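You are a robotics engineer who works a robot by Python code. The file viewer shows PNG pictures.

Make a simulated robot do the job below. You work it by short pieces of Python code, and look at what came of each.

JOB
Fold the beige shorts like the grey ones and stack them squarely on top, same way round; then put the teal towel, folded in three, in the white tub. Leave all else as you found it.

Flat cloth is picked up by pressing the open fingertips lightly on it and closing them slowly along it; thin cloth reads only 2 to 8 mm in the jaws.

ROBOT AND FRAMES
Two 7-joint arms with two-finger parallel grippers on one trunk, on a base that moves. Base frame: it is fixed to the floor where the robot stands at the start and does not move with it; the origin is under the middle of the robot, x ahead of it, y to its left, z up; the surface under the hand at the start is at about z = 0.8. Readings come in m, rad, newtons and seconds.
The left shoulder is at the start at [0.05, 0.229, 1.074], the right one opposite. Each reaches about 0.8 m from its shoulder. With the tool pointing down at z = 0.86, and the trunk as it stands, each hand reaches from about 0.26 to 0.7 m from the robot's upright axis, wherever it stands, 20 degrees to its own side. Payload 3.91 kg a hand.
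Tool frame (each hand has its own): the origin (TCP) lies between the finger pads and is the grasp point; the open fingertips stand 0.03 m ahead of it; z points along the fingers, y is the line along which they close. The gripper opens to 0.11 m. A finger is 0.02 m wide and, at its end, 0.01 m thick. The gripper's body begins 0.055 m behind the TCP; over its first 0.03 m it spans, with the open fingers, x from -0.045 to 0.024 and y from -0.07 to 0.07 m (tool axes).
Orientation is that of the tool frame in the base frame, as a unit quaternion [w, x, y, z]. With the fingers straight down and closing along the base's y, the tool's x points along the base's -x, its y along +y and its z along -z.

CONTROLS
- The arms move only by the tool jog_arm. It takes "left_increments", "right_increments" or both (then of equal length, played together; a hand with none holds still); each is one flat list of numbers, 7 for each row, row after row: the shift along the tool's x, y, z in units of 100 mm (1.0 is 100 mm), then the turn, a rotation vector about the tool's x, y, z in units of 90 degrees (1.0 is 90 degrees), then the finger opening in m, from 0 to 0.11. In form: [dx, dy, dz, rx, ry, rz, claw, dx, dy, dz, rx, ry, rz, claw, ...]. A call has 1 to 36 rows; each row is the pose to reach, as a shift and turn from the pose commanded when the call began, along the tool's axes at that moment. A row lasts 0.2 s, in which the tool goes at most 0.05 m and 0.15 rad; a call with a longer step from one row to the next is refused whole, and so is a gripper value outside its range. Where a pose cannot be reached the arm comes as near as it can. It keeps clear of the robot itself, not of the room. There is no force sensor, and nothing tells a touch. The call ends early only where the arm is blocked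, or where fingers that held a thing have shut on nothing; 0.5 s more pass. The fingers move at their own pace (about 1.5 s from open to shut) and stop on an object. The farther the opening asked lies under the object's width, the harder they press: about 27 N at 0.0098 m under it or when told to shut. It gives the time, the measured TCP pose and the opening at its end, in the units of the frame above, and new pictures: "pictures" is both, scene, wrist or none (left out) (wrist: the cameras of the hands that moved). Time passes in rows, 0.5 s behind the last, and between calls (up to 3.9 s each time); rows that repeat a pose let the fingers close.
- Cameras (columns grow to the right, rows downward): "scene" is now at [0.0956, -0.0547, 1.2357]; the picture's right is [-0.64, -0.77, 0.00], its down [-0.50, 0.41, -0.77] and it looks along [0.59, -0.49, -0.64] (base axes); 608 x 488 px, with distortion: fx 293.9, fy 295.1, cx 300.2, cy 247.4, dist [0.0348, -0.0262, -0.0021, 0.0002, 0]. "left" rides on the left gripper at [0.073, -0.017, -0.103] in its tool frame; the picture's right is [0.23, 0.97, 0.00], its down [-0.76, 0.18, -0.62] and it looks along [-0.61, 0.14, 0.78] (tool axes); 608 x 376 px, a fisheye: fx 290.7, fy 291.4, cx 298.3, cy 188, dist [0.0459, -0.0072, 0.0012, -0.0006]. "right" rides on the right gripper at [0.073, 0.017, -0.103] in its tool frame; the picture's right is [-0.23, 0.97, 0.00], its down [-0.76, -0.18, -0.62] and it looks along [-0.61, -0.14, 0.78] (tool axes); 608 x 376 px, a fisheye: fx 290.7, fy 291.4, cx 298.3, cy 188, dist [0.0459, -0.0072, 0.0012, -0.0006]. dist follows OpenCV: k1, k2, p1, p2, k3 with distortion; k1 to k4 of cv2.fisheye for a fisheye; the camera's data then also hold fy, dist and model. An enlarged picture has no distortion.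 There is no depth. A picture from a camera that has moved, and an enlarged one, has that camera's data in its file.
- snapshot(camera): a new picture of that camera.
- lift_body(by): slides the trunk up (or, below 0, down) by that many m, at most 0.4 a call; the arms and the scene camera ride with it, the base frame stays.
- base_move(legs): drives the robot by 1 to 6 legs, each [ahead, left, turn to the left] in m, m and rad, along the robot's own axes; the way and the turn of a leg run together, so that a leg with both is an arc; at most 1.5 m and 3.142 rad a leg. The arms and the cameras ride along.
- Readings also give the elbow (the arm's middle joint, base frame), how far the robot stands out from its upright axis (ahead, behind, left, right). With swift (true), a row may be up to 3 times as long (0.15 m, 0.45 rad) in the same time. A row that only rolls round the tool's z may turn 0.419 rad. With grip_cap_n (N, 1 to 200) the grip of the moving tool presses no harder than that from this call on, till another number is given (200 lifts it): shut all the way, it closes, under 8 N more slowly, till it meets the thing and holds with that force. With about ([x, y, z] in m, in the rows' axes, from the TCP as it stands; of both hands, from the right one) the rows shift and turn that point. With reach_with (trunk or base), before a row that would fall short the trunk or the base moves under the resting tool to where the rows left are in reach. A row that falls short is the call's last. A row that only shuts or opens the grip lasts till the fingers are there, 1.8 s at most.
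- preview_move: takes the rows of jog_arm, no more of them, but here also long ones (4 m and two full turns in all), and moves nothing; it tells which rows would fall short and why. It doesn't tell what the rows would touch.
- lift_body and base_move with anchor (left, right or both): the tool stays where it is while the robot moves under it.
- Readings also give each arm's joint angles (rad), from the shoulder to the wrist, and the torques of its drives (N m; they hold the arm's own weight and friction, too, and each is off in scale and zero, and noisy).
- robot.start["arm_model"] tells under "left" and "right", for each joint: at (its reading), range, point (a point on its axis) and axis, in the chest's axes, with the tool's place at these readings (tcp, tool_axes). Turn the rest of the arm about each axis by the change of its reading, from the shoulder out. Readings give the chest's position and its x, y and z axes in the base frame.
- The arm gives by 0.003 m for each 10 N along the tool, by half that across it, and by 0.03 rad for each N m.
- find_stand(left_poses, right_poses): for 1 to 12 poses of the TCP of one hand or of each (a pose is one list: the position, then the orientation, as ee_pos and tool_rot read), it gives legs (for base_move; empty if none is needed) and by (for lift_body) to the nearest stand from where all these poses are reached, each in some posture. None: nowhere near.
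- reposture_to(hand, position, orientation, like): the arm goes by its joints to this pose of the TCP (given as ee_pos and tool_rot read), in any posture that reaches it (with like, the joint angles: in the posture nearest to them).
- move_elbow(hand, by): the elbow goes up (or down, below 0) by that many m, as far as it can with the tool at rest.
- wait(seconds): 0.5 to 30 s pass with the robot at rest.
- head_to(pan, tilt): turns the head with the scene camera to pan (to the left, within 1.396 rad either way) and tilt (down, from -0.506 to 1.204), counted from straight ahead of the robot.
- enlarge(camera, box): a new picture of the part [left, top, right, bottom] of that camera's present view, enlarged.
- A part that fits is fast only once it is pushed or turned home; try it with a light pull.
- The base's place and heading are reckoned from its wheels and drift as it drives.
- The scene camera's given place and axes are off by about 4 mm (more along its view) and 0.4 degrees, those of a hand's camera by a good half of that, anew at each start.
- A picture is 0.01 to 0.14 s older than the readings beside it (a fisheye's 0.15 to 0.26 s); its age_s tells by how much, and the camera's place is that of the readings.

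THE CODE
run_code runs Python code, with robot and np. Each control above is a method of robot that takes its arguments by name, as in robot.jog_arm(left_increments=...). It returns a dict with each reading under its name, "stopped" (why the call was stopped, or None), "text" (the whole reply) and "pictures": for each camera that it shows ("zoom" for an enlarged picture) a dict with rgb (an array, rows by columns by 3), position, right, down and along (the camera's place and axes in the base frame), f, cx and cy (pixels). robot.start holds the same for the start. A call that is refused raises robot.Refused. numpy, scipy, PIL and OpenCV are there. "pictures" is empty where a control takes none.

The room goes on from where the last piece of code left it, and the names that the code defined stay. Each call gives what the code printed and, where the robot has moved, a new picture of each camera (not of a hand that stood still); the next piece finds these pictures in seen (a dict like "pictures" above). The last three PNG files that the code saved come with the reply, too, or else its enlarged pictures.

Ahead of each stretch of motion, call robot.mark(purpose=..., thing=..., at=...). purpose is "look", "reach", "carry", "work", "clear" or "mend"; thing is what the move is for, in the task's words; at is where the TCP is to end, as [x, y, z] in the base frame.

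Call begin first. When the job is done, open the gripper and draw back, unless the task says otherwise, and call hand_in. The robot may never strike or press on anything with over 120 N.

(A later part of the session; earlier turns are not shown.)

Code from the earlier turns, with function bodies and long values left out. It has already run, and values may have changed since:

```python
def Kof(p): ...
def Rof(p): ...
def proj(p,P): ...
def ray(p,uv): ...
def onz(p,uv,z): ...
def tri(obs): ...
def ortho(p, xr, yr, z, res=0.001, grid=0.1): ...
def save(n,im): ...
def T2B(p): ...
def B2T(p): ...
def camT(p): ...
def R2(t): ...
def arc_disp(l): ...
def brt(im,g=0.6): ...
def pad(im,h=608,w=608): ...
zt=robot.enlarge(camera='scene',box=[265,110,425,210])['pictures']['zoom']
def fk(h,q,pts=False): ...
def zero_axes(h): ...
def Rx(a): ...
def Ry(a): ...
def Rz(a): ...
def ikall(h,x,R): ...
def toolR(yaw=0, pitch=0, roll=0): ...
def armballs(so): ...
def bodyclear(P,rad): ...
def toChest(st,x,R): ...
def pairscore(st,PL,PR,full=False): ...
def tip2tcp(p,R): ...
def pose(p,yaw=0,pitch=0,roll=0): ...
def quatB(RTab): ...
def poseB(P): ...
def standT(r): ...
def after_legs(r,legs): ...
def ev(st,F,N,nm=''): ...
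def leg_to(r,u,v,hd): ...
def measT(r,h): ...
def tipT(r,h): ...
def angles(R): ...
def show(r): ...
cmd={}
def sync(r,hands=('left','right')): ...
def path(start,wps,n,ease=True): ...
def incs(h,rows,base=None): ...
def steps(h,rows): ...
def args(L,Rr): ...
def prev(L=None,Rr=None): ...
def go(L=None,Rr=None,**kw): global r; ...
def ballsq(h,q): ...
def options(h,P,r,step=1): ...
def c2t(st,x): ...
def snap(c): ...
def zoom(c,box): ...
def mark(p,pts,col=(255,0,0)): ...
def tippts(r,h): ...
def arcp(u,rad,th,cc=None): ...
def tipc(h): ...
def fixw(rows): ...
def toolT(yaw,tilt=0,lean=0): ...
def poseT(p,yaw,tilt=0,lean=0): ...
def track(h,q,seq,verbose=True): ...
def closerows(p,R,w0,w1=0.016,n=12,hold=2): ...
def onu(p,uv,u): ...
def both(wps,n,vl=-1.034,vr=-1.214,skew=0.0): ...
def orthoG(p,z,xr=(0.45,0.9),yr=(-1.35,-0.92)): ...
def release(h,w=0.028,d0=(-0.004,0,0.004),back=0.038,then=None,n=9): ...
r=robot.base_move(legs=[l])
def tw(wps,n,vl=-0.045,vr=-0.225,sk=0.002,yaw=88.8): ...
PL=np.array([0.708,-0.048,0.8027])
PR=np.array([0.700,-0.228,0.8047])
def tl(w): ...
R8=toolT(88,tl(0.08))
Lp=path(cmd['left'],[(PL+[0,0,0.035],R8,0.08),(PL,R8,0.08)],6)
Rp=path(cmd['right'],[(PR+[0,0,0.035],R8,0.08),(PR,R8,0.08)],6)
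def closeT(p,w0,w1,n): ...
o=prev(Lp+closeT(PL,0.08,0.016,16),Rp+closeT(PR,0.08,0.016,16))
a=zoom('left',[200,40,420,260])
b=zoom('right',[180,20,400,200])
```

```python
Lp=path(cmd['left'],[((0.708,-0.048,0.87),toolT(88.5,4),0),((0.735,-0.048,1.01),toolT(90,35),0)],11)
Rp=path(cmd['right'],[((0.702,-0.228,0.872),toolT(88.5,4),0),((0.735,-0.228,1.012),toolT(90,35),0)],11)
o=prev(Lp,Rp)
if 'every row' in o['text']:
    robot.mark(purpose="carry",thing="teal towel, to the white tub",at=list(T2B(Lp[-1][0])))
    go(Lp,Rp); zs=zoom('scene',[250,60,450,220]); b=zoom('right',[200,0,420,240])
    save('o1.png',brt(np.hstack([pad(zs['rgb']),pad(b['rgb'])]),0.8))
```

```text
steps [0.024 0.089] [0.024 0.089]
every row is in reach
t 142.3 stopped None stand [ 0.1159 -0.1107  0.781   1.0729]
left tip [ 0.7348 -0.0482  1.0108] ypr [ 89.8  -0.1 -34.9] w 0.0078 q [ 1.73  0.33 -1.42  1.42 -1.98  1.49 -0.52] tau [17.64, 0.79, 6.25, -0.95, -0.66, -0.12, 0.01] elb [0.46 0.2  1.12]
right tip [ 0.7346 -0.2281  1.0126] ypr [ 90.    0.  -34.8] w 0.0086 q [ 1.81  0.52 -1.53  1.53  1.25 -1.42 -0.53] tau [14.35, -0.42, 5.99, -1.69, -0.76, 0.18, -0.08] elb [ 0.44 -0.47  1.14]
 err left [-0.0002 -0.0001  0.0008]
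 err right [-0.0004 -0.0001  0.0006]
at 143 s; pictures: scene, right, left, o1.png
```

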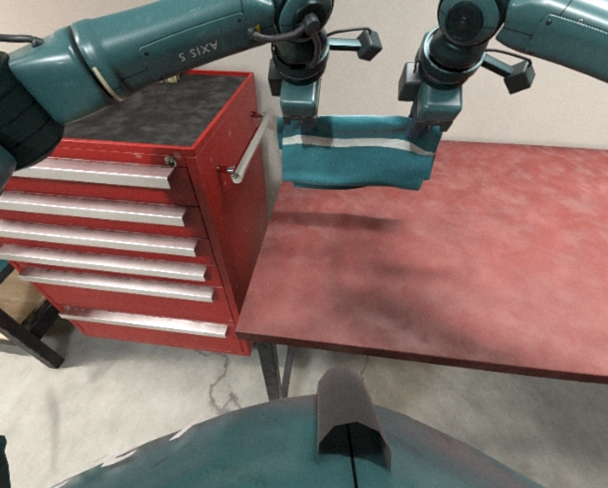

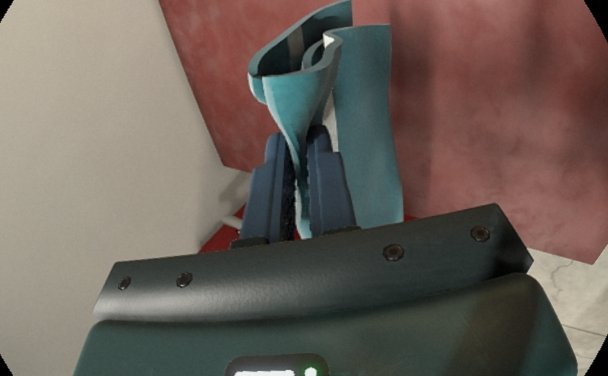

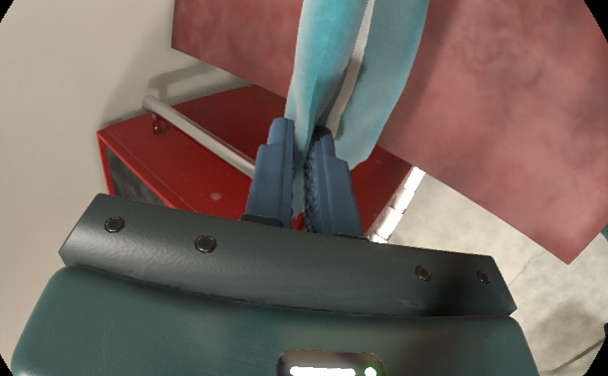

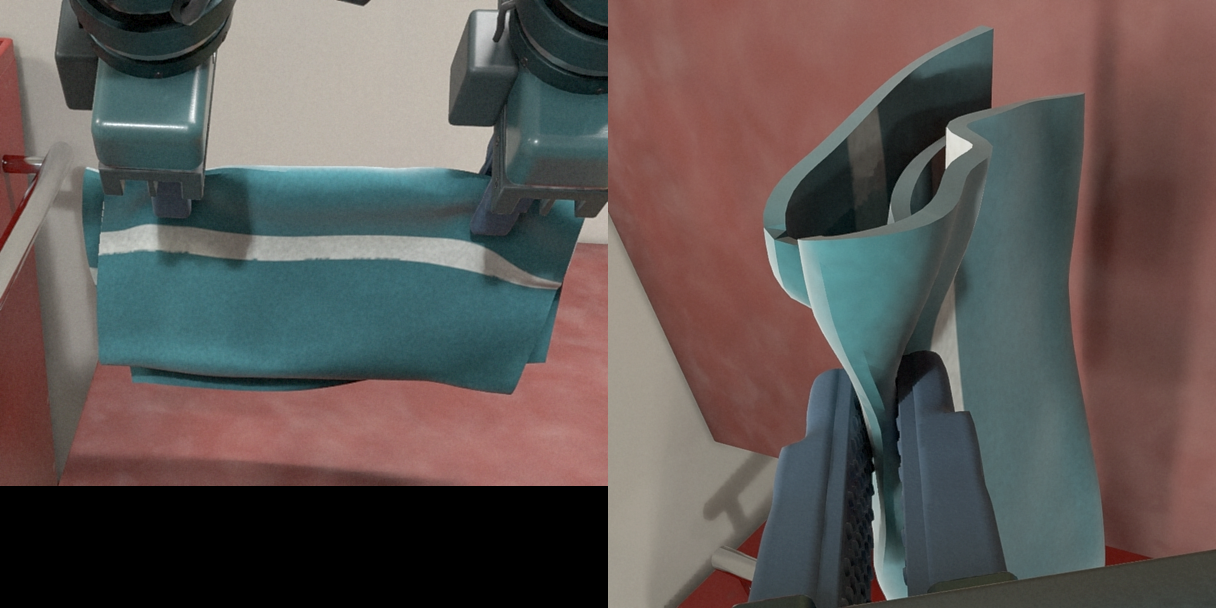

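```python
sc,cr=camT(seen['scene']),camT(seen['right'])
print('bottom corners',tri([(sc,(419,190)),(cr,(391,25))]),tri([(sc,(430,179)),(cr,(351,2))]))
l=leg_to(r,0.24,-1.03,0); print(l)
robot.mark(purpose="carry",thing="teal towel, to the white tub",at=list(T2B([0.85,-0.975,1.03])))
r=robot.base_move(legs=[l]); show(r); sync(r)
```

```text
bottom corners (array([ 0.7155, -0.267 ,  0.9051]), [0.003077153815800987, 0.00307715381580116]) (array([ 0.738 , -0.2872,  0.916 ]), [0.0034531586832914855, 0.003453158683291483])
[0.11786358183328922, -0.9201059261545642, -0.013631240870945305]
t 151.5 stopped None stand [ 0.2424 -1.0284 -0.4795  1.073 ]
left tip [ 0.8633 -0.9818  1.0104] ypr [ 88.5   0.  -35.1] w 0.0078 q [ 1.73  0.33 -1.42  1.42 -1.99  1.49 -0.52] tau [17.73, 1.6, 6.5, -0.65, -0.63, -0.24, -0.08] elb [ 0.59 -0.72  1.12]
right tip [ 0.8584 -1.1607  1.0121] ypr [ 88.6   0.1 -35. ] w 0.0086 q [ 1.81  0.52 -1.53  1.53  1.25 -1.42 -0.53] tau [15.01, -0.29, 6.12, -1.64, -0.71, 0.18, 0.0] elb [ 0.56 -1.4   1.14]
at 152 s; pictures: scene, right, left
```

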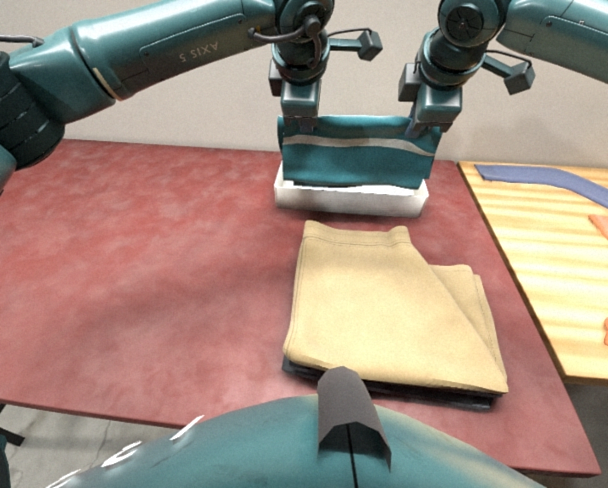

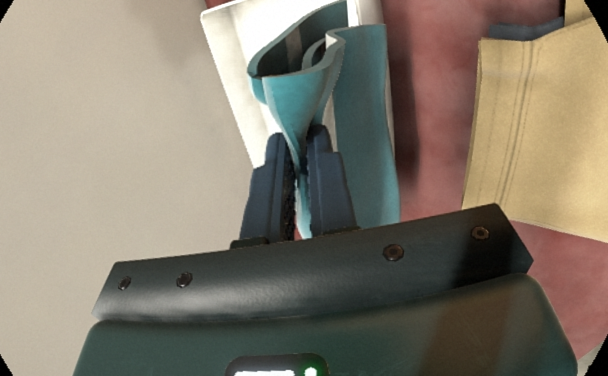

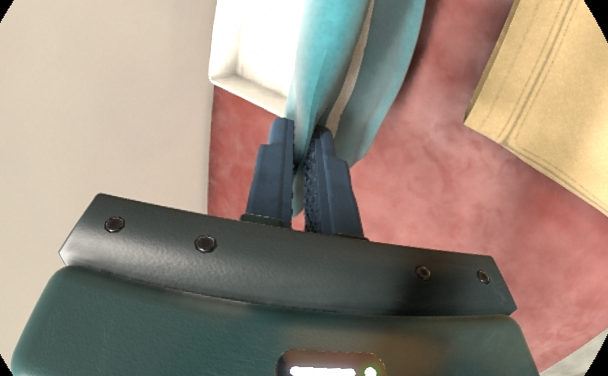

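```python
sc,cr,cl=[camT(seen[k]) for k in('scene','right','left')]
print('edge',onz(sc,[(0,399),(170,424),(598,473)],0.802))
zs=zoom('scene',[260,130,450,240]); zr=zoom('right',[170,0,420,200]); zl=zoom('left',[170,0,420,180])
save('o1.png',np.vstack([np.hstack([pad(zs['rgb']),pad(zr['rgb'])]),np.hstack([pad(zl['rgb']),pad(zt['rgb'])])]))
```

```text
edge [[ 0.4455 -0.61    0.802 ]
 [ 0.441  -0.8499  0.802 ]
 [ 0.4329 -1.3646  0.802 ]]
at 152 s; pictures: o1.png
```

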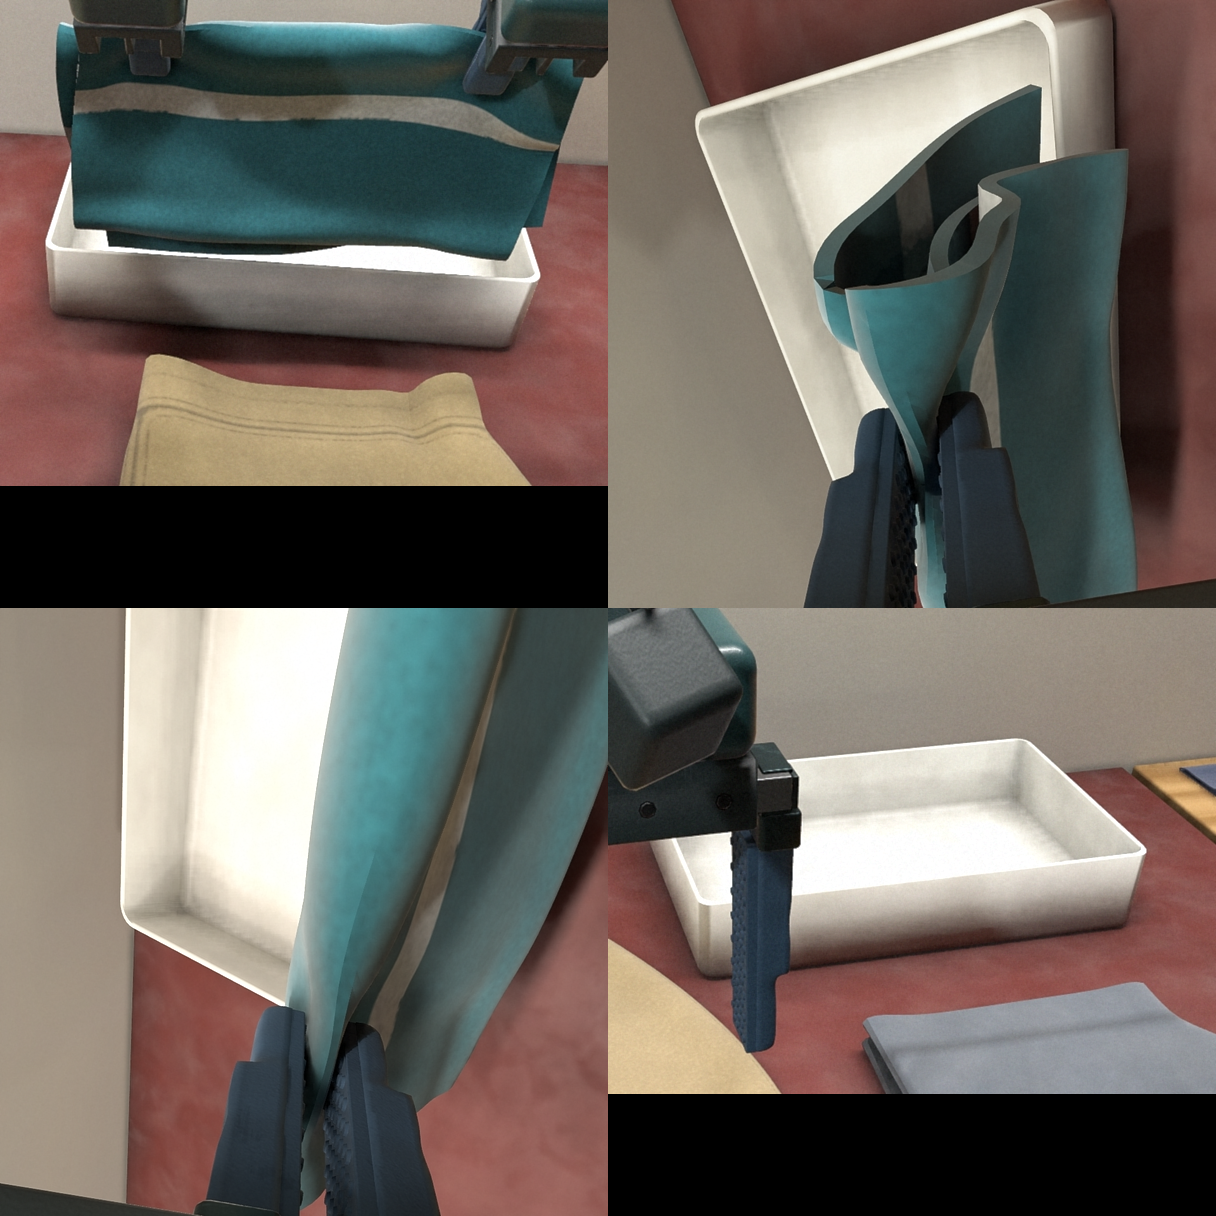

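```python
print('near-right rim',tri([(zs,(536,281)),(zr,(1046-608,13))]))
for z in(0.858,0.864,0.87):
    print(z,'NL',onz(zs,[(49,251)],z)[0],'NR',onz(zs,[(536,281)],z)[0],onz(zr,[(438,13)],z)[0],'FR',onz(zr,[(90,116)],z)[0],'FL',onz(zl,[(124,918-608)],z)[0])
print('bottom',onz(zs,[(54,314),(512,347)],0.802),onz(zr,[(1108-608,6)],0.802))
print('floor corners',onz(zr,[(765-608,103)],0.805),onz(zl,[(186,910-608)],0.805))
print('towel sides',onu(zs,[(57,40),(73,225),(580,85),(545,225),(515,259)],0.86))
```

```text
near-right rim (array([ 0.8853, -1.239 ,  0.8575]), [0.0028440042765987654, 0.0028440042765988894])
0.858 NL [ 0.8864 -0.9195  0.858 ] NR [ 0.8822 -1.2407  0.858 ] [ 0.8868 -1.2366  0.858 ] FR [ 1.1005 -1.2428  0.858 ] FL [ 1.1097 -0.9155  0.858 ]
0.864 NL [ 0.8778 -0.9212  0.864 ] NR [ 0.8736 -1.2371  0.864 ] [ 0.8839 -1.2365  0.864 ] FR [ 1.0926 -1.2425  0.864 ] FL [ 1.1028 -0.9185  0.864 ]
0.87 NL [ 0.8691 -0.9229  0.87  ] NR [ 0.865  -1.2336  0.87  ] [ 0.8811 -1.2364  0.87  ] FR [ 1.0846 -1.2423  0.87  ] FL [ 1.0959 -0.9216  0.87  ]
bottom [[ 0.8895 -0.9193  0.802 ]
 [ 0.8824 -1.2413  0.802 ]] [[ 0.8859 -1.2331  0.802 ]]
floor corners [[ 1.1019 -1.2397  0.805 ]] [[ 1.1052 -0.9163  0.805 ]]
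towel sides [[ 0.86   -0.9374  1.0122]
 [ 0.86   -0.9411  0.8967]
 [ 0.86   -1.2165  0.9992]
 [ 0.86   -1.2247  0.9136]
 [ 0.86   -1.2143  0.8888]]
at 152 s; pictures: none, as the robot has not moved
```

```python
def tb(wps,n,vl=-0.982,vr=-1.161): return tw(wps,n,vl=vl,vr=vr,sk=0.002,yaw=88.7)
U1=[(0.95,1.005,46),(1.025,0.985,59),(1.048,0.95,64)]
U2=[(1.046,0.922,64),(0.998,0.876,45),(0.948,0.832,32)]
o=prev(*tb(U1+U2,26))
Lp,Rp=tb(U1,11)
if 'every row' in o['text']:
    robot.mark(purpose="carry",thing="teal towel, into the white tub",at=list(T2B([0.932,-0.982,0.857])))
    go(Lp,Rp); zs=zoom('scene',[250,90,460,240]); b=zoom('right',[170,0,420,240])
    save('o1.png',brt(np.hstack([pad(zs['rgb']),pad(b['rgb'])]),0.8))
```

```text
steps [0.022 0.065] [0.022 0.065]
every row is in reach
t 154.9 stopped None stand [ 0.2424 -1.0285 -0.4795  1.0746]
left tip [ 1.0497 -0.9829  0.9498] ypr [ 86.5   3.3 -64. ] w 0.0077 q [ 1.53  0.04 -1.6   0.71 -2.53  0.77 -0.47] tau [21.04, 1.02, 4.4, -0.41, -0.59, -0.31, -0.04] elb [ 0.61 -0.81  1.06]
right tip [ 1.0452 -1.1608  0.9518] ypr [ 86.9   2.9 -64. ] w 0.0085 q [ 1.54  0.26 -1.61  0.91  0.64 -0.73 -0.44] tau [17.92, 0.45, 5.0, 0.03, -0.58, 0.33, -0.08] elb [ 0.6  -1.32  1.06]
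 err left [-0.0003 -0.0009 -0.0003]
 err right [-0.0008  0.0001 -0.0003]
at 156 s; pictures: scene, right, left, o1.png
```

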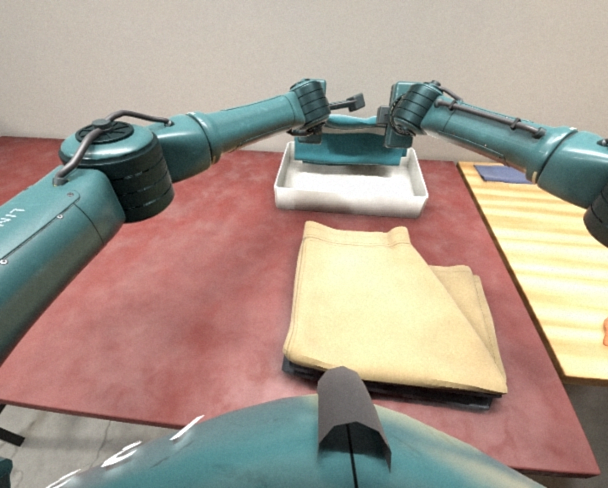

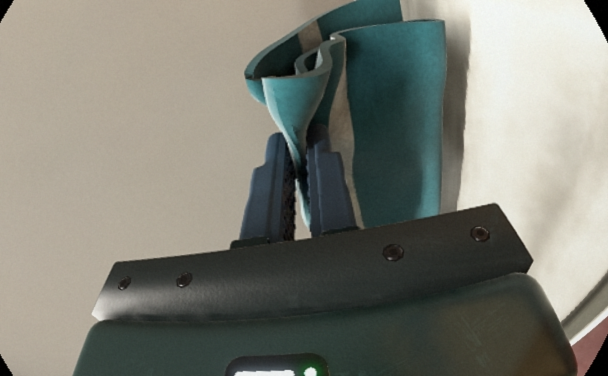

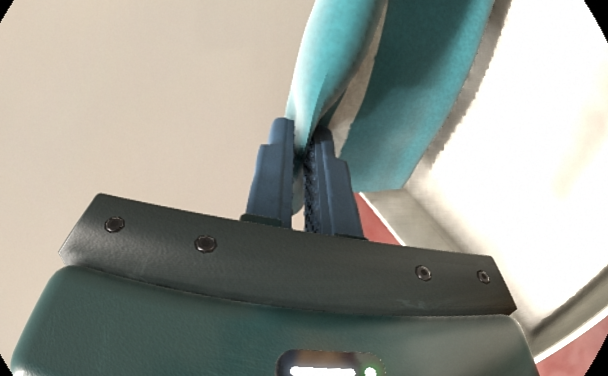

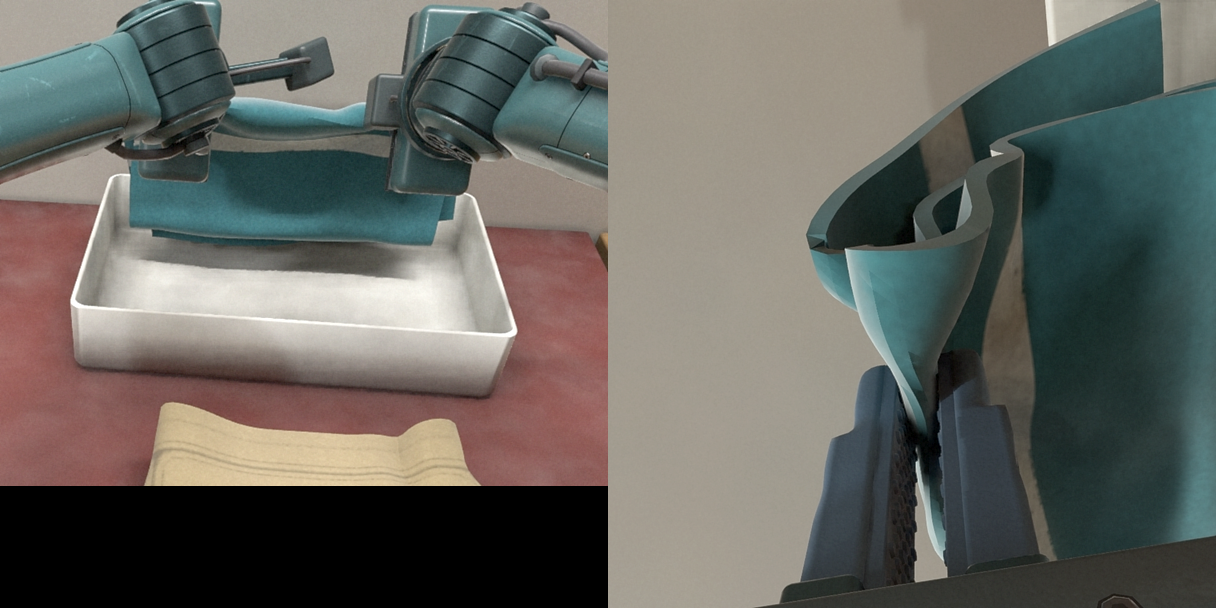

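```python
sc,cr,cl=[camT(seen[k]) for k in('scene','right','left')]
print(tri([(zs,(432,245)),(cr,(445,20))]),tri([(zs,(131,226)),(cl,(404,186))]),tri([(zs,(453,219)),(b,(1159-608,3))]))
print(onu(zs,[(155,236),(260,245)],1.06))
```

```text
(array([ 1.0336, -1.2045,  0.8444]), [0.003871500489125618, 0.003871500489125744]) (array([ 1.0438, -0.9426,  0.8439]), [0.004955153472287357, 0.00495515347228732]) (array([ 1.0589, -1.2233,  0.856 ]), [0.0038340912702559933, 0.003834091270256276])
[[ 1.06   -0.9661  0.8219]
 [ 1.06   -1.0623  0.8179]]
at 156 s; pictures: none, as the robot has not moved
```

```python
U2=[(1.047,0.928,64),(1.032,0.904,57),(0.986,0.866,41),(0.938,0.837,28)]
Lp,Rp=tb(U2,14,vl=-0.983,vr=-1.162)
o=prev(Lp,Rp)
if 'every row' in o['text']:
    go(Lp,Rp); zs=zoom('scene',[250,90,460,240]); b=zoom('right',[150,0,450,240])
    save('o1.png',brt(np.hstack([pad(zs['rgb']),pad(b['rgb'])]),0.9))
```

```text
steps [0.012 0.064] [0.012 0.064]
every row is in reach
t 159.1 stopped None stand [ 0.2424 -1.0285 -0.4795  1.0703]
left tip [ 0.9399 -0.9829  0.8377] ypr [ 88.1   0.9 -28.1] w 0.0074 q [ 1.47  0.11 -1.5   0.86 -2.04  1.2  -0.77] tau [19.01, -0.07, 4.74, 0.14, -0.3, -0.16, 0.01] elb [ 0.6  -0.79  1.04]
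right tip [ 0.9362 -1.1624  0.8393] ypr [ 88.6   0.8 -27.8] w 0.0083 q [ 1.51  0.32 -1.58  1.02  1.21 -1.15 -0.77] tau [16.63, -0.3, 5.18, -0.44, -0.39, 0.18, 0.04] elb [ 0.59 -1.34  1.05]
 err left [-0.0001  0.      0.0007]
 err right [ 0.0003 -0.0005  0.0003]
at 159 s; pictures: scene, right, left, o1.png
```

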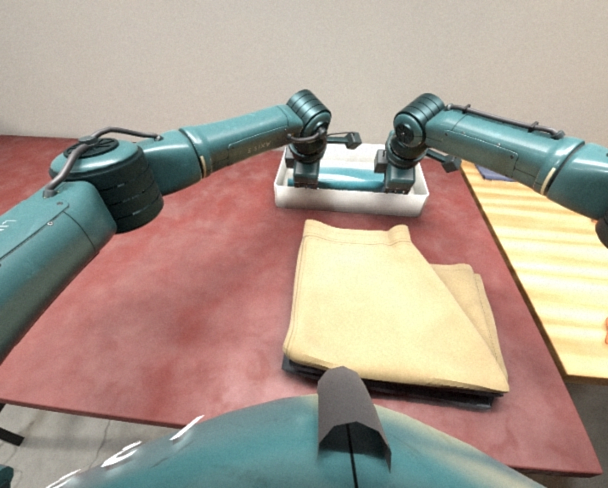

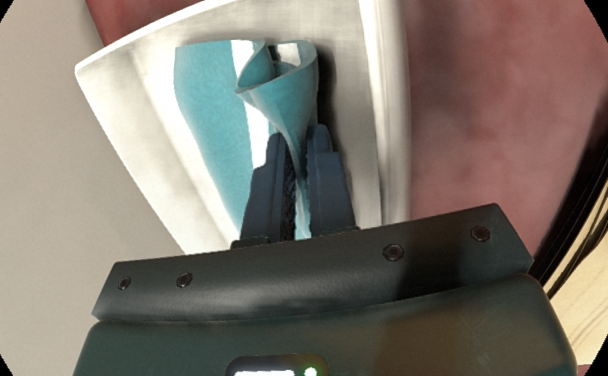

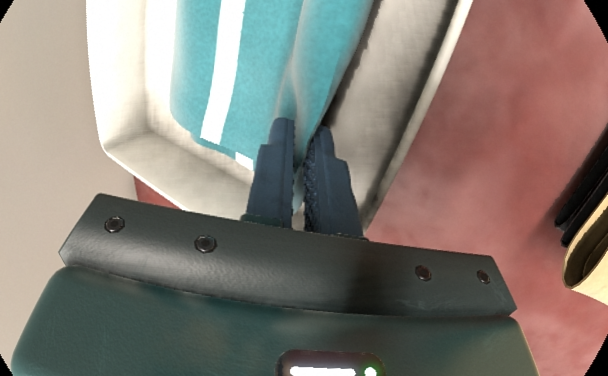

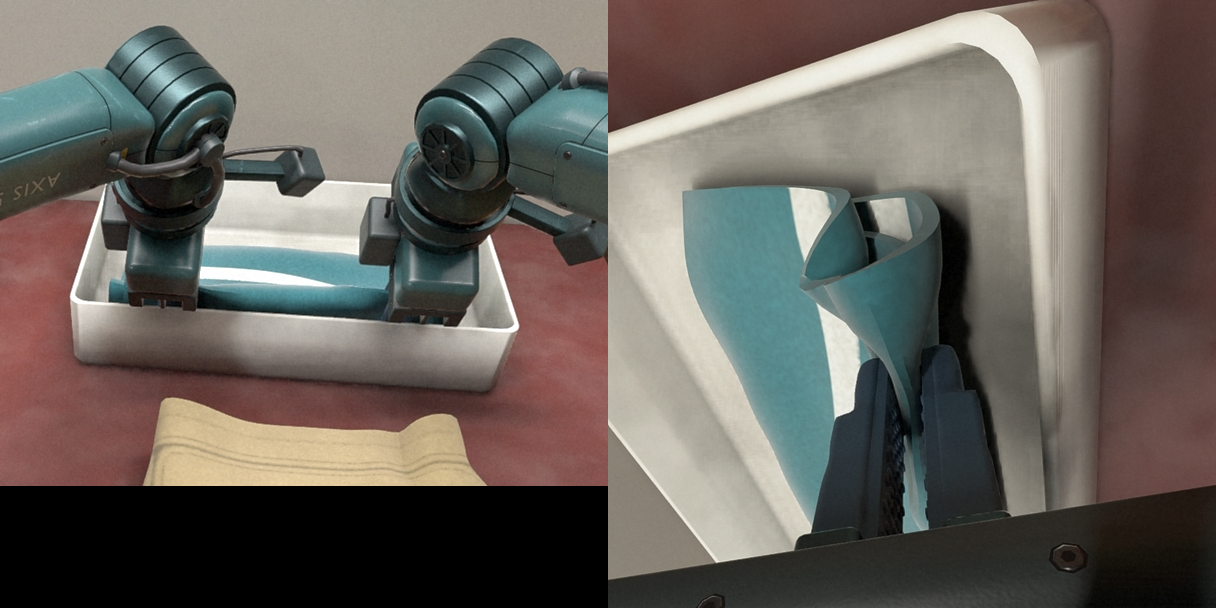

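```python
def onv(p,uv,v):
    d=ray(p,uv); t=(v-p['position'][1])/d[:,1]; return p['position']+d*t[:,None]
sc,cr,cl=[camT(seen[k]) for k in('scene','right','left')]
pts=np.array([(684,190),(790,186),(845,195),(835,230),(803,285),(860,275),(925,240),(935,205),(900,194),(860,200)])-[608,0]
print(onv(b,pts,-1.212)[:,[0,2]])
print('far edge',onz(b,[(684-608,190),(700-608,310)],0.815),onz(cl,[(171,110),(192,143)],0.815))
print('near belly',onz(b,[(940-608,300)],0.818),onz(cl,[(345,90),(370,20)],0.818))
print('tub rim near', onz(cl,[(440,65),(385,200)],0.859),onz(b,[(1030-608,200),(1045-608,480)],0.859))
print('tub now',onz(zs,[(73,303),(517,329)],0.859))
a=zoom('left',[80,0,480,260])
```

```text
[[1.1872 0.6923]
 [1.0118 0.7777]
 [0.9557 0.8174]
 [0.9334 0.8548]
 [0.9181 0.8869]
 [0.9073 0.8844]
 [0.9019 0.8701]
 [0.9108 0.8466]
 [0.9292 0.8296]
 [0.9432 0.8281]]
far edge [[ 1.029  -1.2233  0.815 ]
 [ 1.0581 -1.1761  0.815 ]] [[ 1.0656 -0.9501  0.815 ]
 [ 1.0402 -0.9288  0.815 ]]
near belly [[ 0.9308 -1.1771  0.818 ]] [[ 0.9288 -1.0123  0.818 ]
 [ 0.9266 -1.0504  0.818 ]]
tub rim near [[ 0.8892 -1.0464  0.859 ]
 [ 0.8874 -0.9882  0.859 ]] [[ 0.8858 -1.2133  0.859 ]
 [ 0.8881 -1.1437  0.859 ]]
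tub now [[ 0.8866 -0.9194  0.859 ]
 [ 0.8839 -1.2421  0.859 ]]
at 159 s; pictures: 219_zoom.png
```

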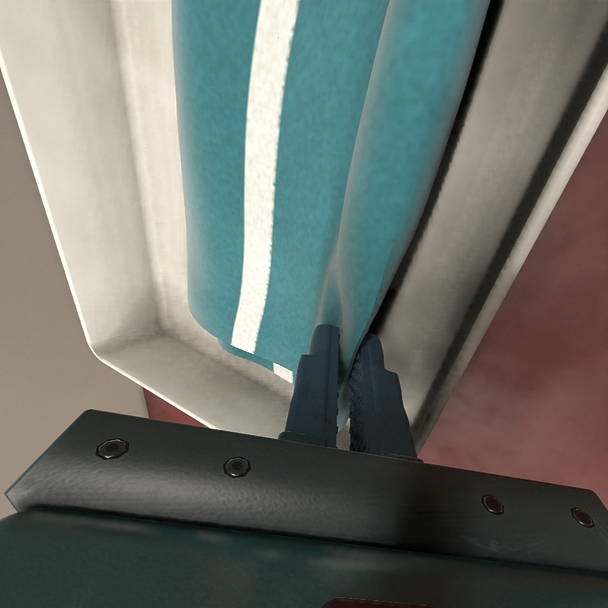

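```python
Lp=release('left',w=0.024,d0=(0.003,0,0.002),back=0.05,then=[((0.86,-0.975,0.97),toolT(88.7,25),0.04),((0.80,-0.96,1.01),toolT(88.7,20),0.06)],n=11)
Rp=release('right',w=0.024,d0=(0.003,0,0.002),back=0.05,then=[((0.856,-1.17,0.97),toolT(88.7,25),0.04),((0.80,-1.20,1.01),toolT(88.7,20),0.06)],n=11)
o=prev(Lp,Rp)
if 'every row' in o['text']:
    robot.mark(purpose="clear",thing="teal towel",at=list(T2B(Lp[-1][0])))
    go(Lp,Rp); zs=zoom('scene',[250,110,460,260]); b=zoom('right',[100,0,420,240]); a=zoom('left',[60,0,380,200])
    save('o1.png',np.hstack([pad(zs['rgb']),pad(b['rgb']),pad(a['rgb'])]))
```

```text
steps [0.027 0.028] [0.027 0.028]
every row is in reach
t 162.2 stopped None stand [ 0.2424 -1.0285 -0.4795  1.0718]
left tip [ 0.7998 -0.9598  1.0104] ypr [ 88.6   0.3 -20.1] w 0.0598 q [ 1.74  0.38 -1.34  1.47 -1.76  1.72 -0.53] tau [17.57, 0.55, 6.26, -1.08, -0.22, -0.12, -0.06] elb [ 0.59 -0.71  1.12]
right tip [ 0.7997 -1.2008  1.0101] ypr [ 88.7   0.5 -20.2] w 0.0595 q [ 1.81  0.63 -1.45  1.57  1.48 -1.62 -0.62] tau [13.98, -1.2, 5.91, -1.34, -0.33, 0.11, -0.03] elb [ 0.54 -1.43  1.14]
 err left [-0.0002  0.0003  0.0004]
 err right [-0.0004 -0.0009  0.0001]
at 162 s; pictures: scene, right, left, o1.png
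```

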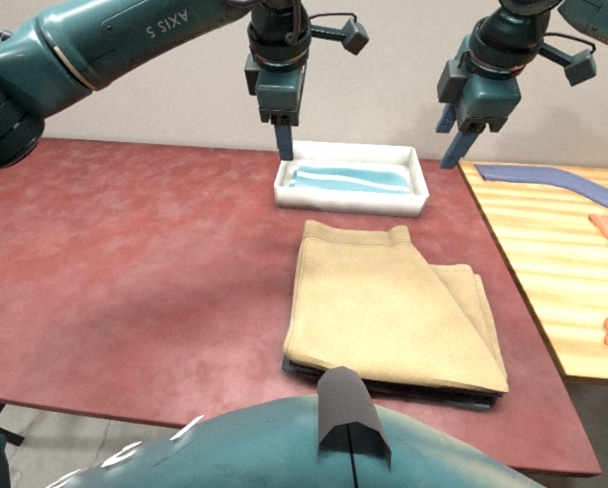

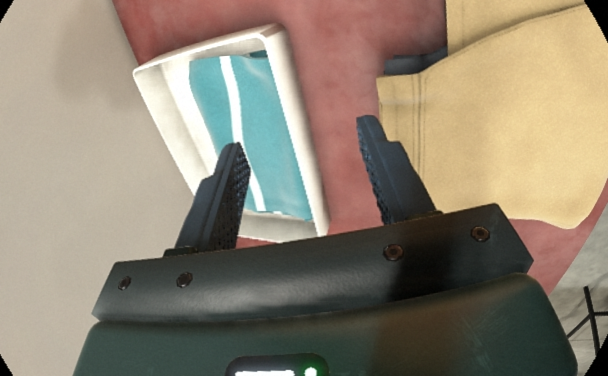

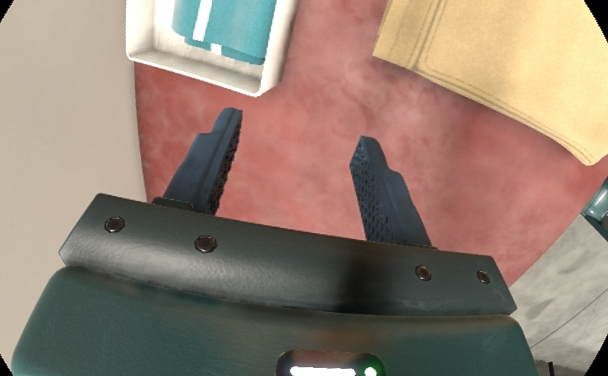

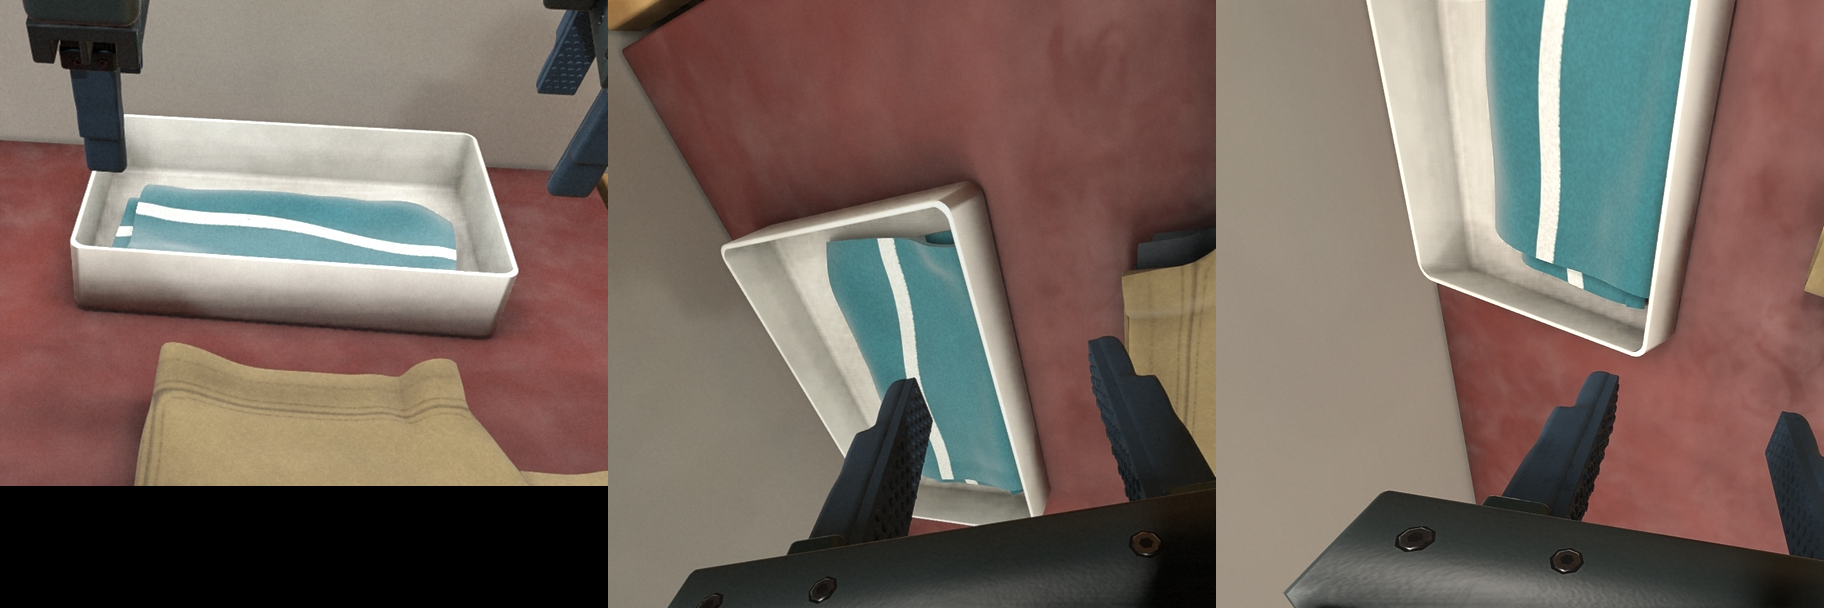

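```python
b=zoom('right',[130,10,350,250]); a=zoom('left',[110,0,330,110]); zp=zoom('scene',[260,200,540,420])
save('o1.png',np.hstack([ortho(z,(0.84,1.14),(-1.28,-0.88),0.817,0.0007,0.05) for z in(b,zoom('left',[60,0,380,200]),zs)]))
save('o2.png',np.hstack([pad(b['rgb']),pad(a['rgb']),pad(zp['rgb'])]))
```

```text
at 162 s; pictures: o1.png, o2.png
```

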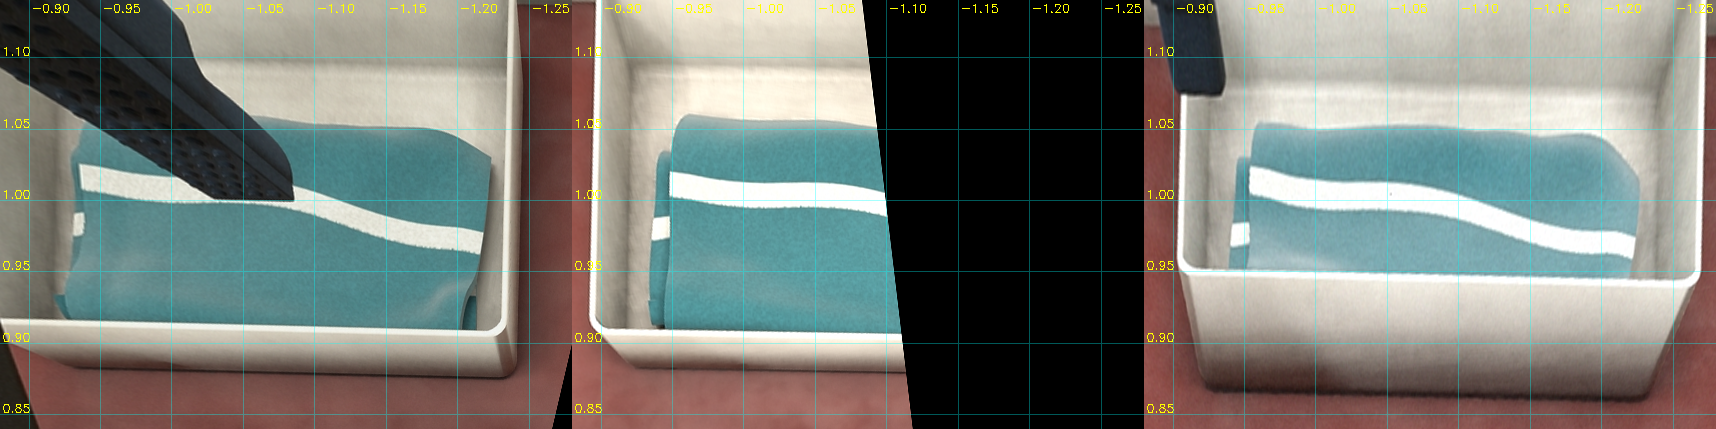

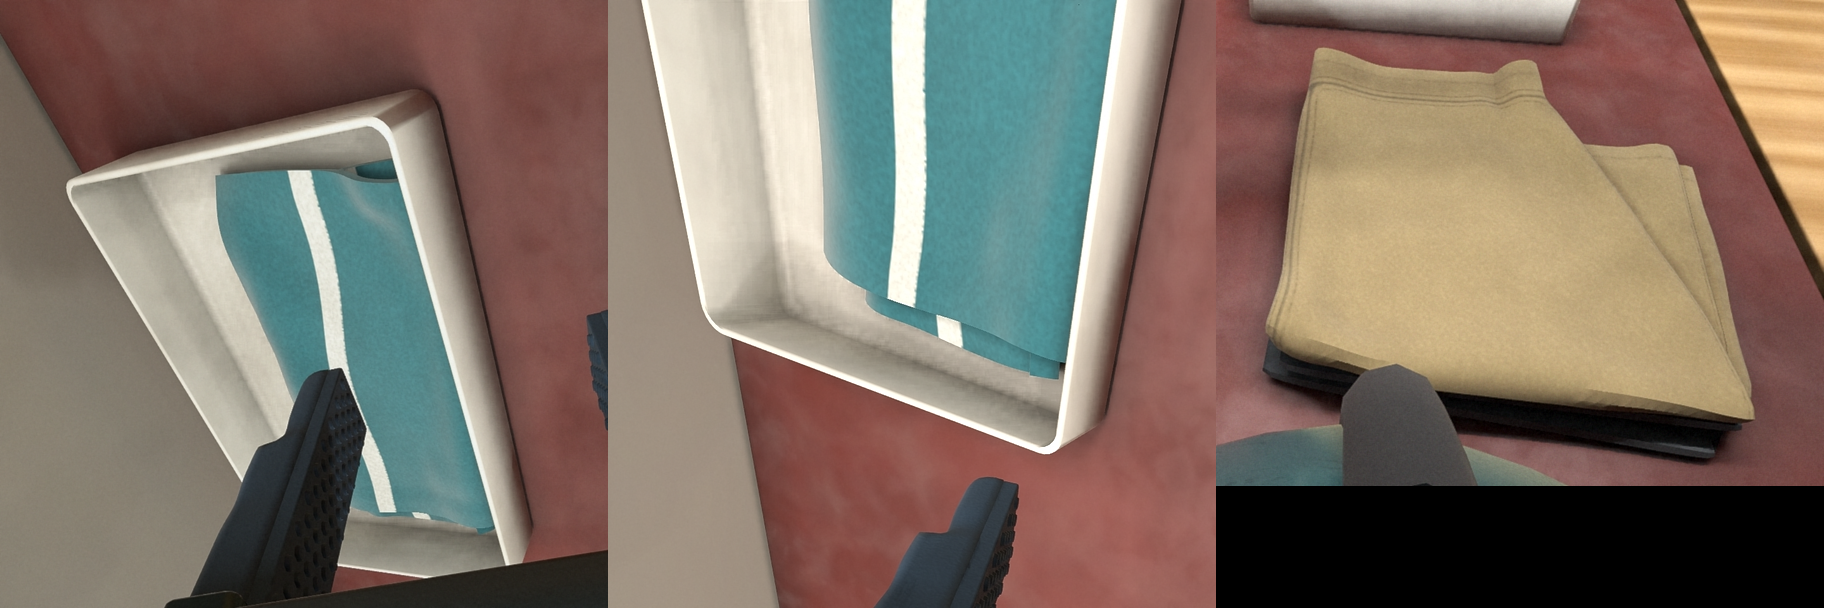

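```python
Lp=path(cmd['left'],[((0.66,-0.87,1.05),toolT(88.7,8),0.11)],7)
Rp=path(cmd['right'],[((0.66,-1.23,1.05),toolT(88.7,8),0.11)],7)
o=prev(Lp,Rp)
if 'every row' in o['text']:
    robot.mark(purpose="clear",thing="teal towel and stacked shorts",at=list(T2B(Lp[-1][0])))
    go(Lp,Rp); zs=zoom('scene',[240,120,560,430])
```

```text
steps [0.03  0.038] [0.026 0.038]
every row is in reach
t 164.0 stopped None stand [ 0.2424 -1.0285 -0.4795  1.0727]
left tip [ 0.6598 -0.8701  1.051 ] ypr [88.4 -0.1 -8. ] w 0.11 q [ 2.    0.75 -1.45  1.88 -1.26  1.8  -0.41] tau [12.74, -1.18, 5.13, -3.24, -0.18, -0.13, -0.06] elb [ 0.51 -0.61  1.18]
right tip [ 0.6599 -1.2309  1.0503] ypr [88.6 -0.1 -8.1] w 0.1097 q [ 1.99  0.83 -1.44  1.89  1.86 -1.83 -0.45] tau [10.34, -2.44, 5.05, -2.47, -0.16, 0.01, 0.0] elb [ 0.49 -1.48  1.17]
 err left [-0.0002  0.0001  0.001 ]
 err right [-0.0001 -0.0007  0.0003]
at 164 s; pictures: scene, right, left, 232_zoom.png
```

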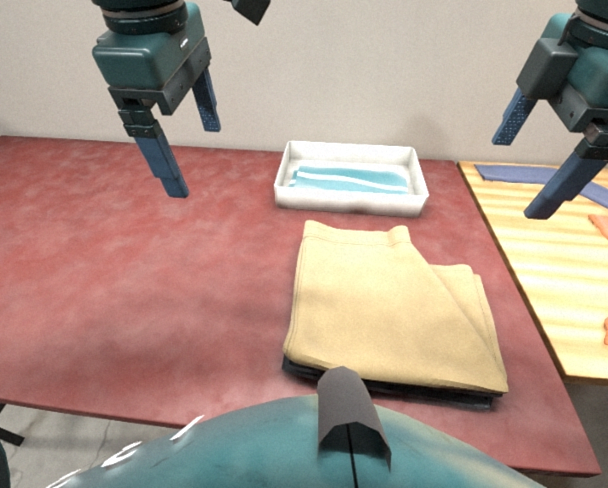

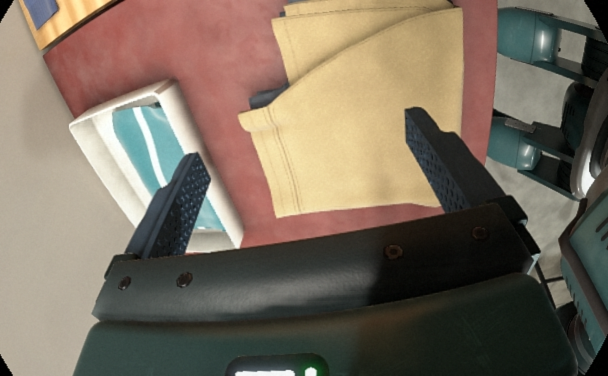

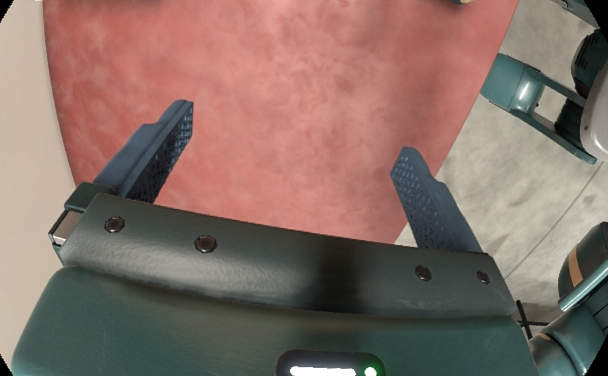

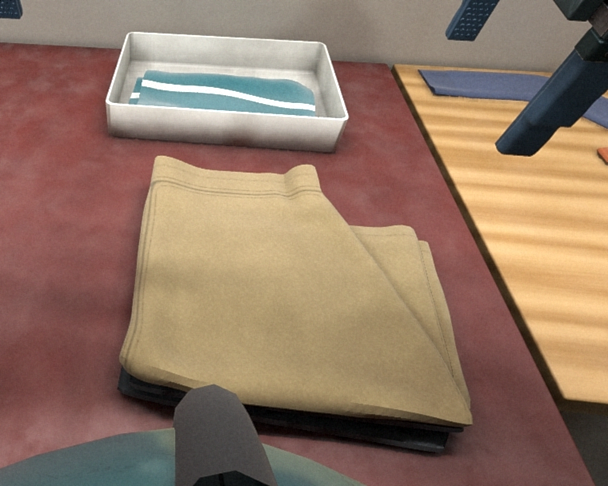

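Request:
hand_in()

```text
Handed in.
```

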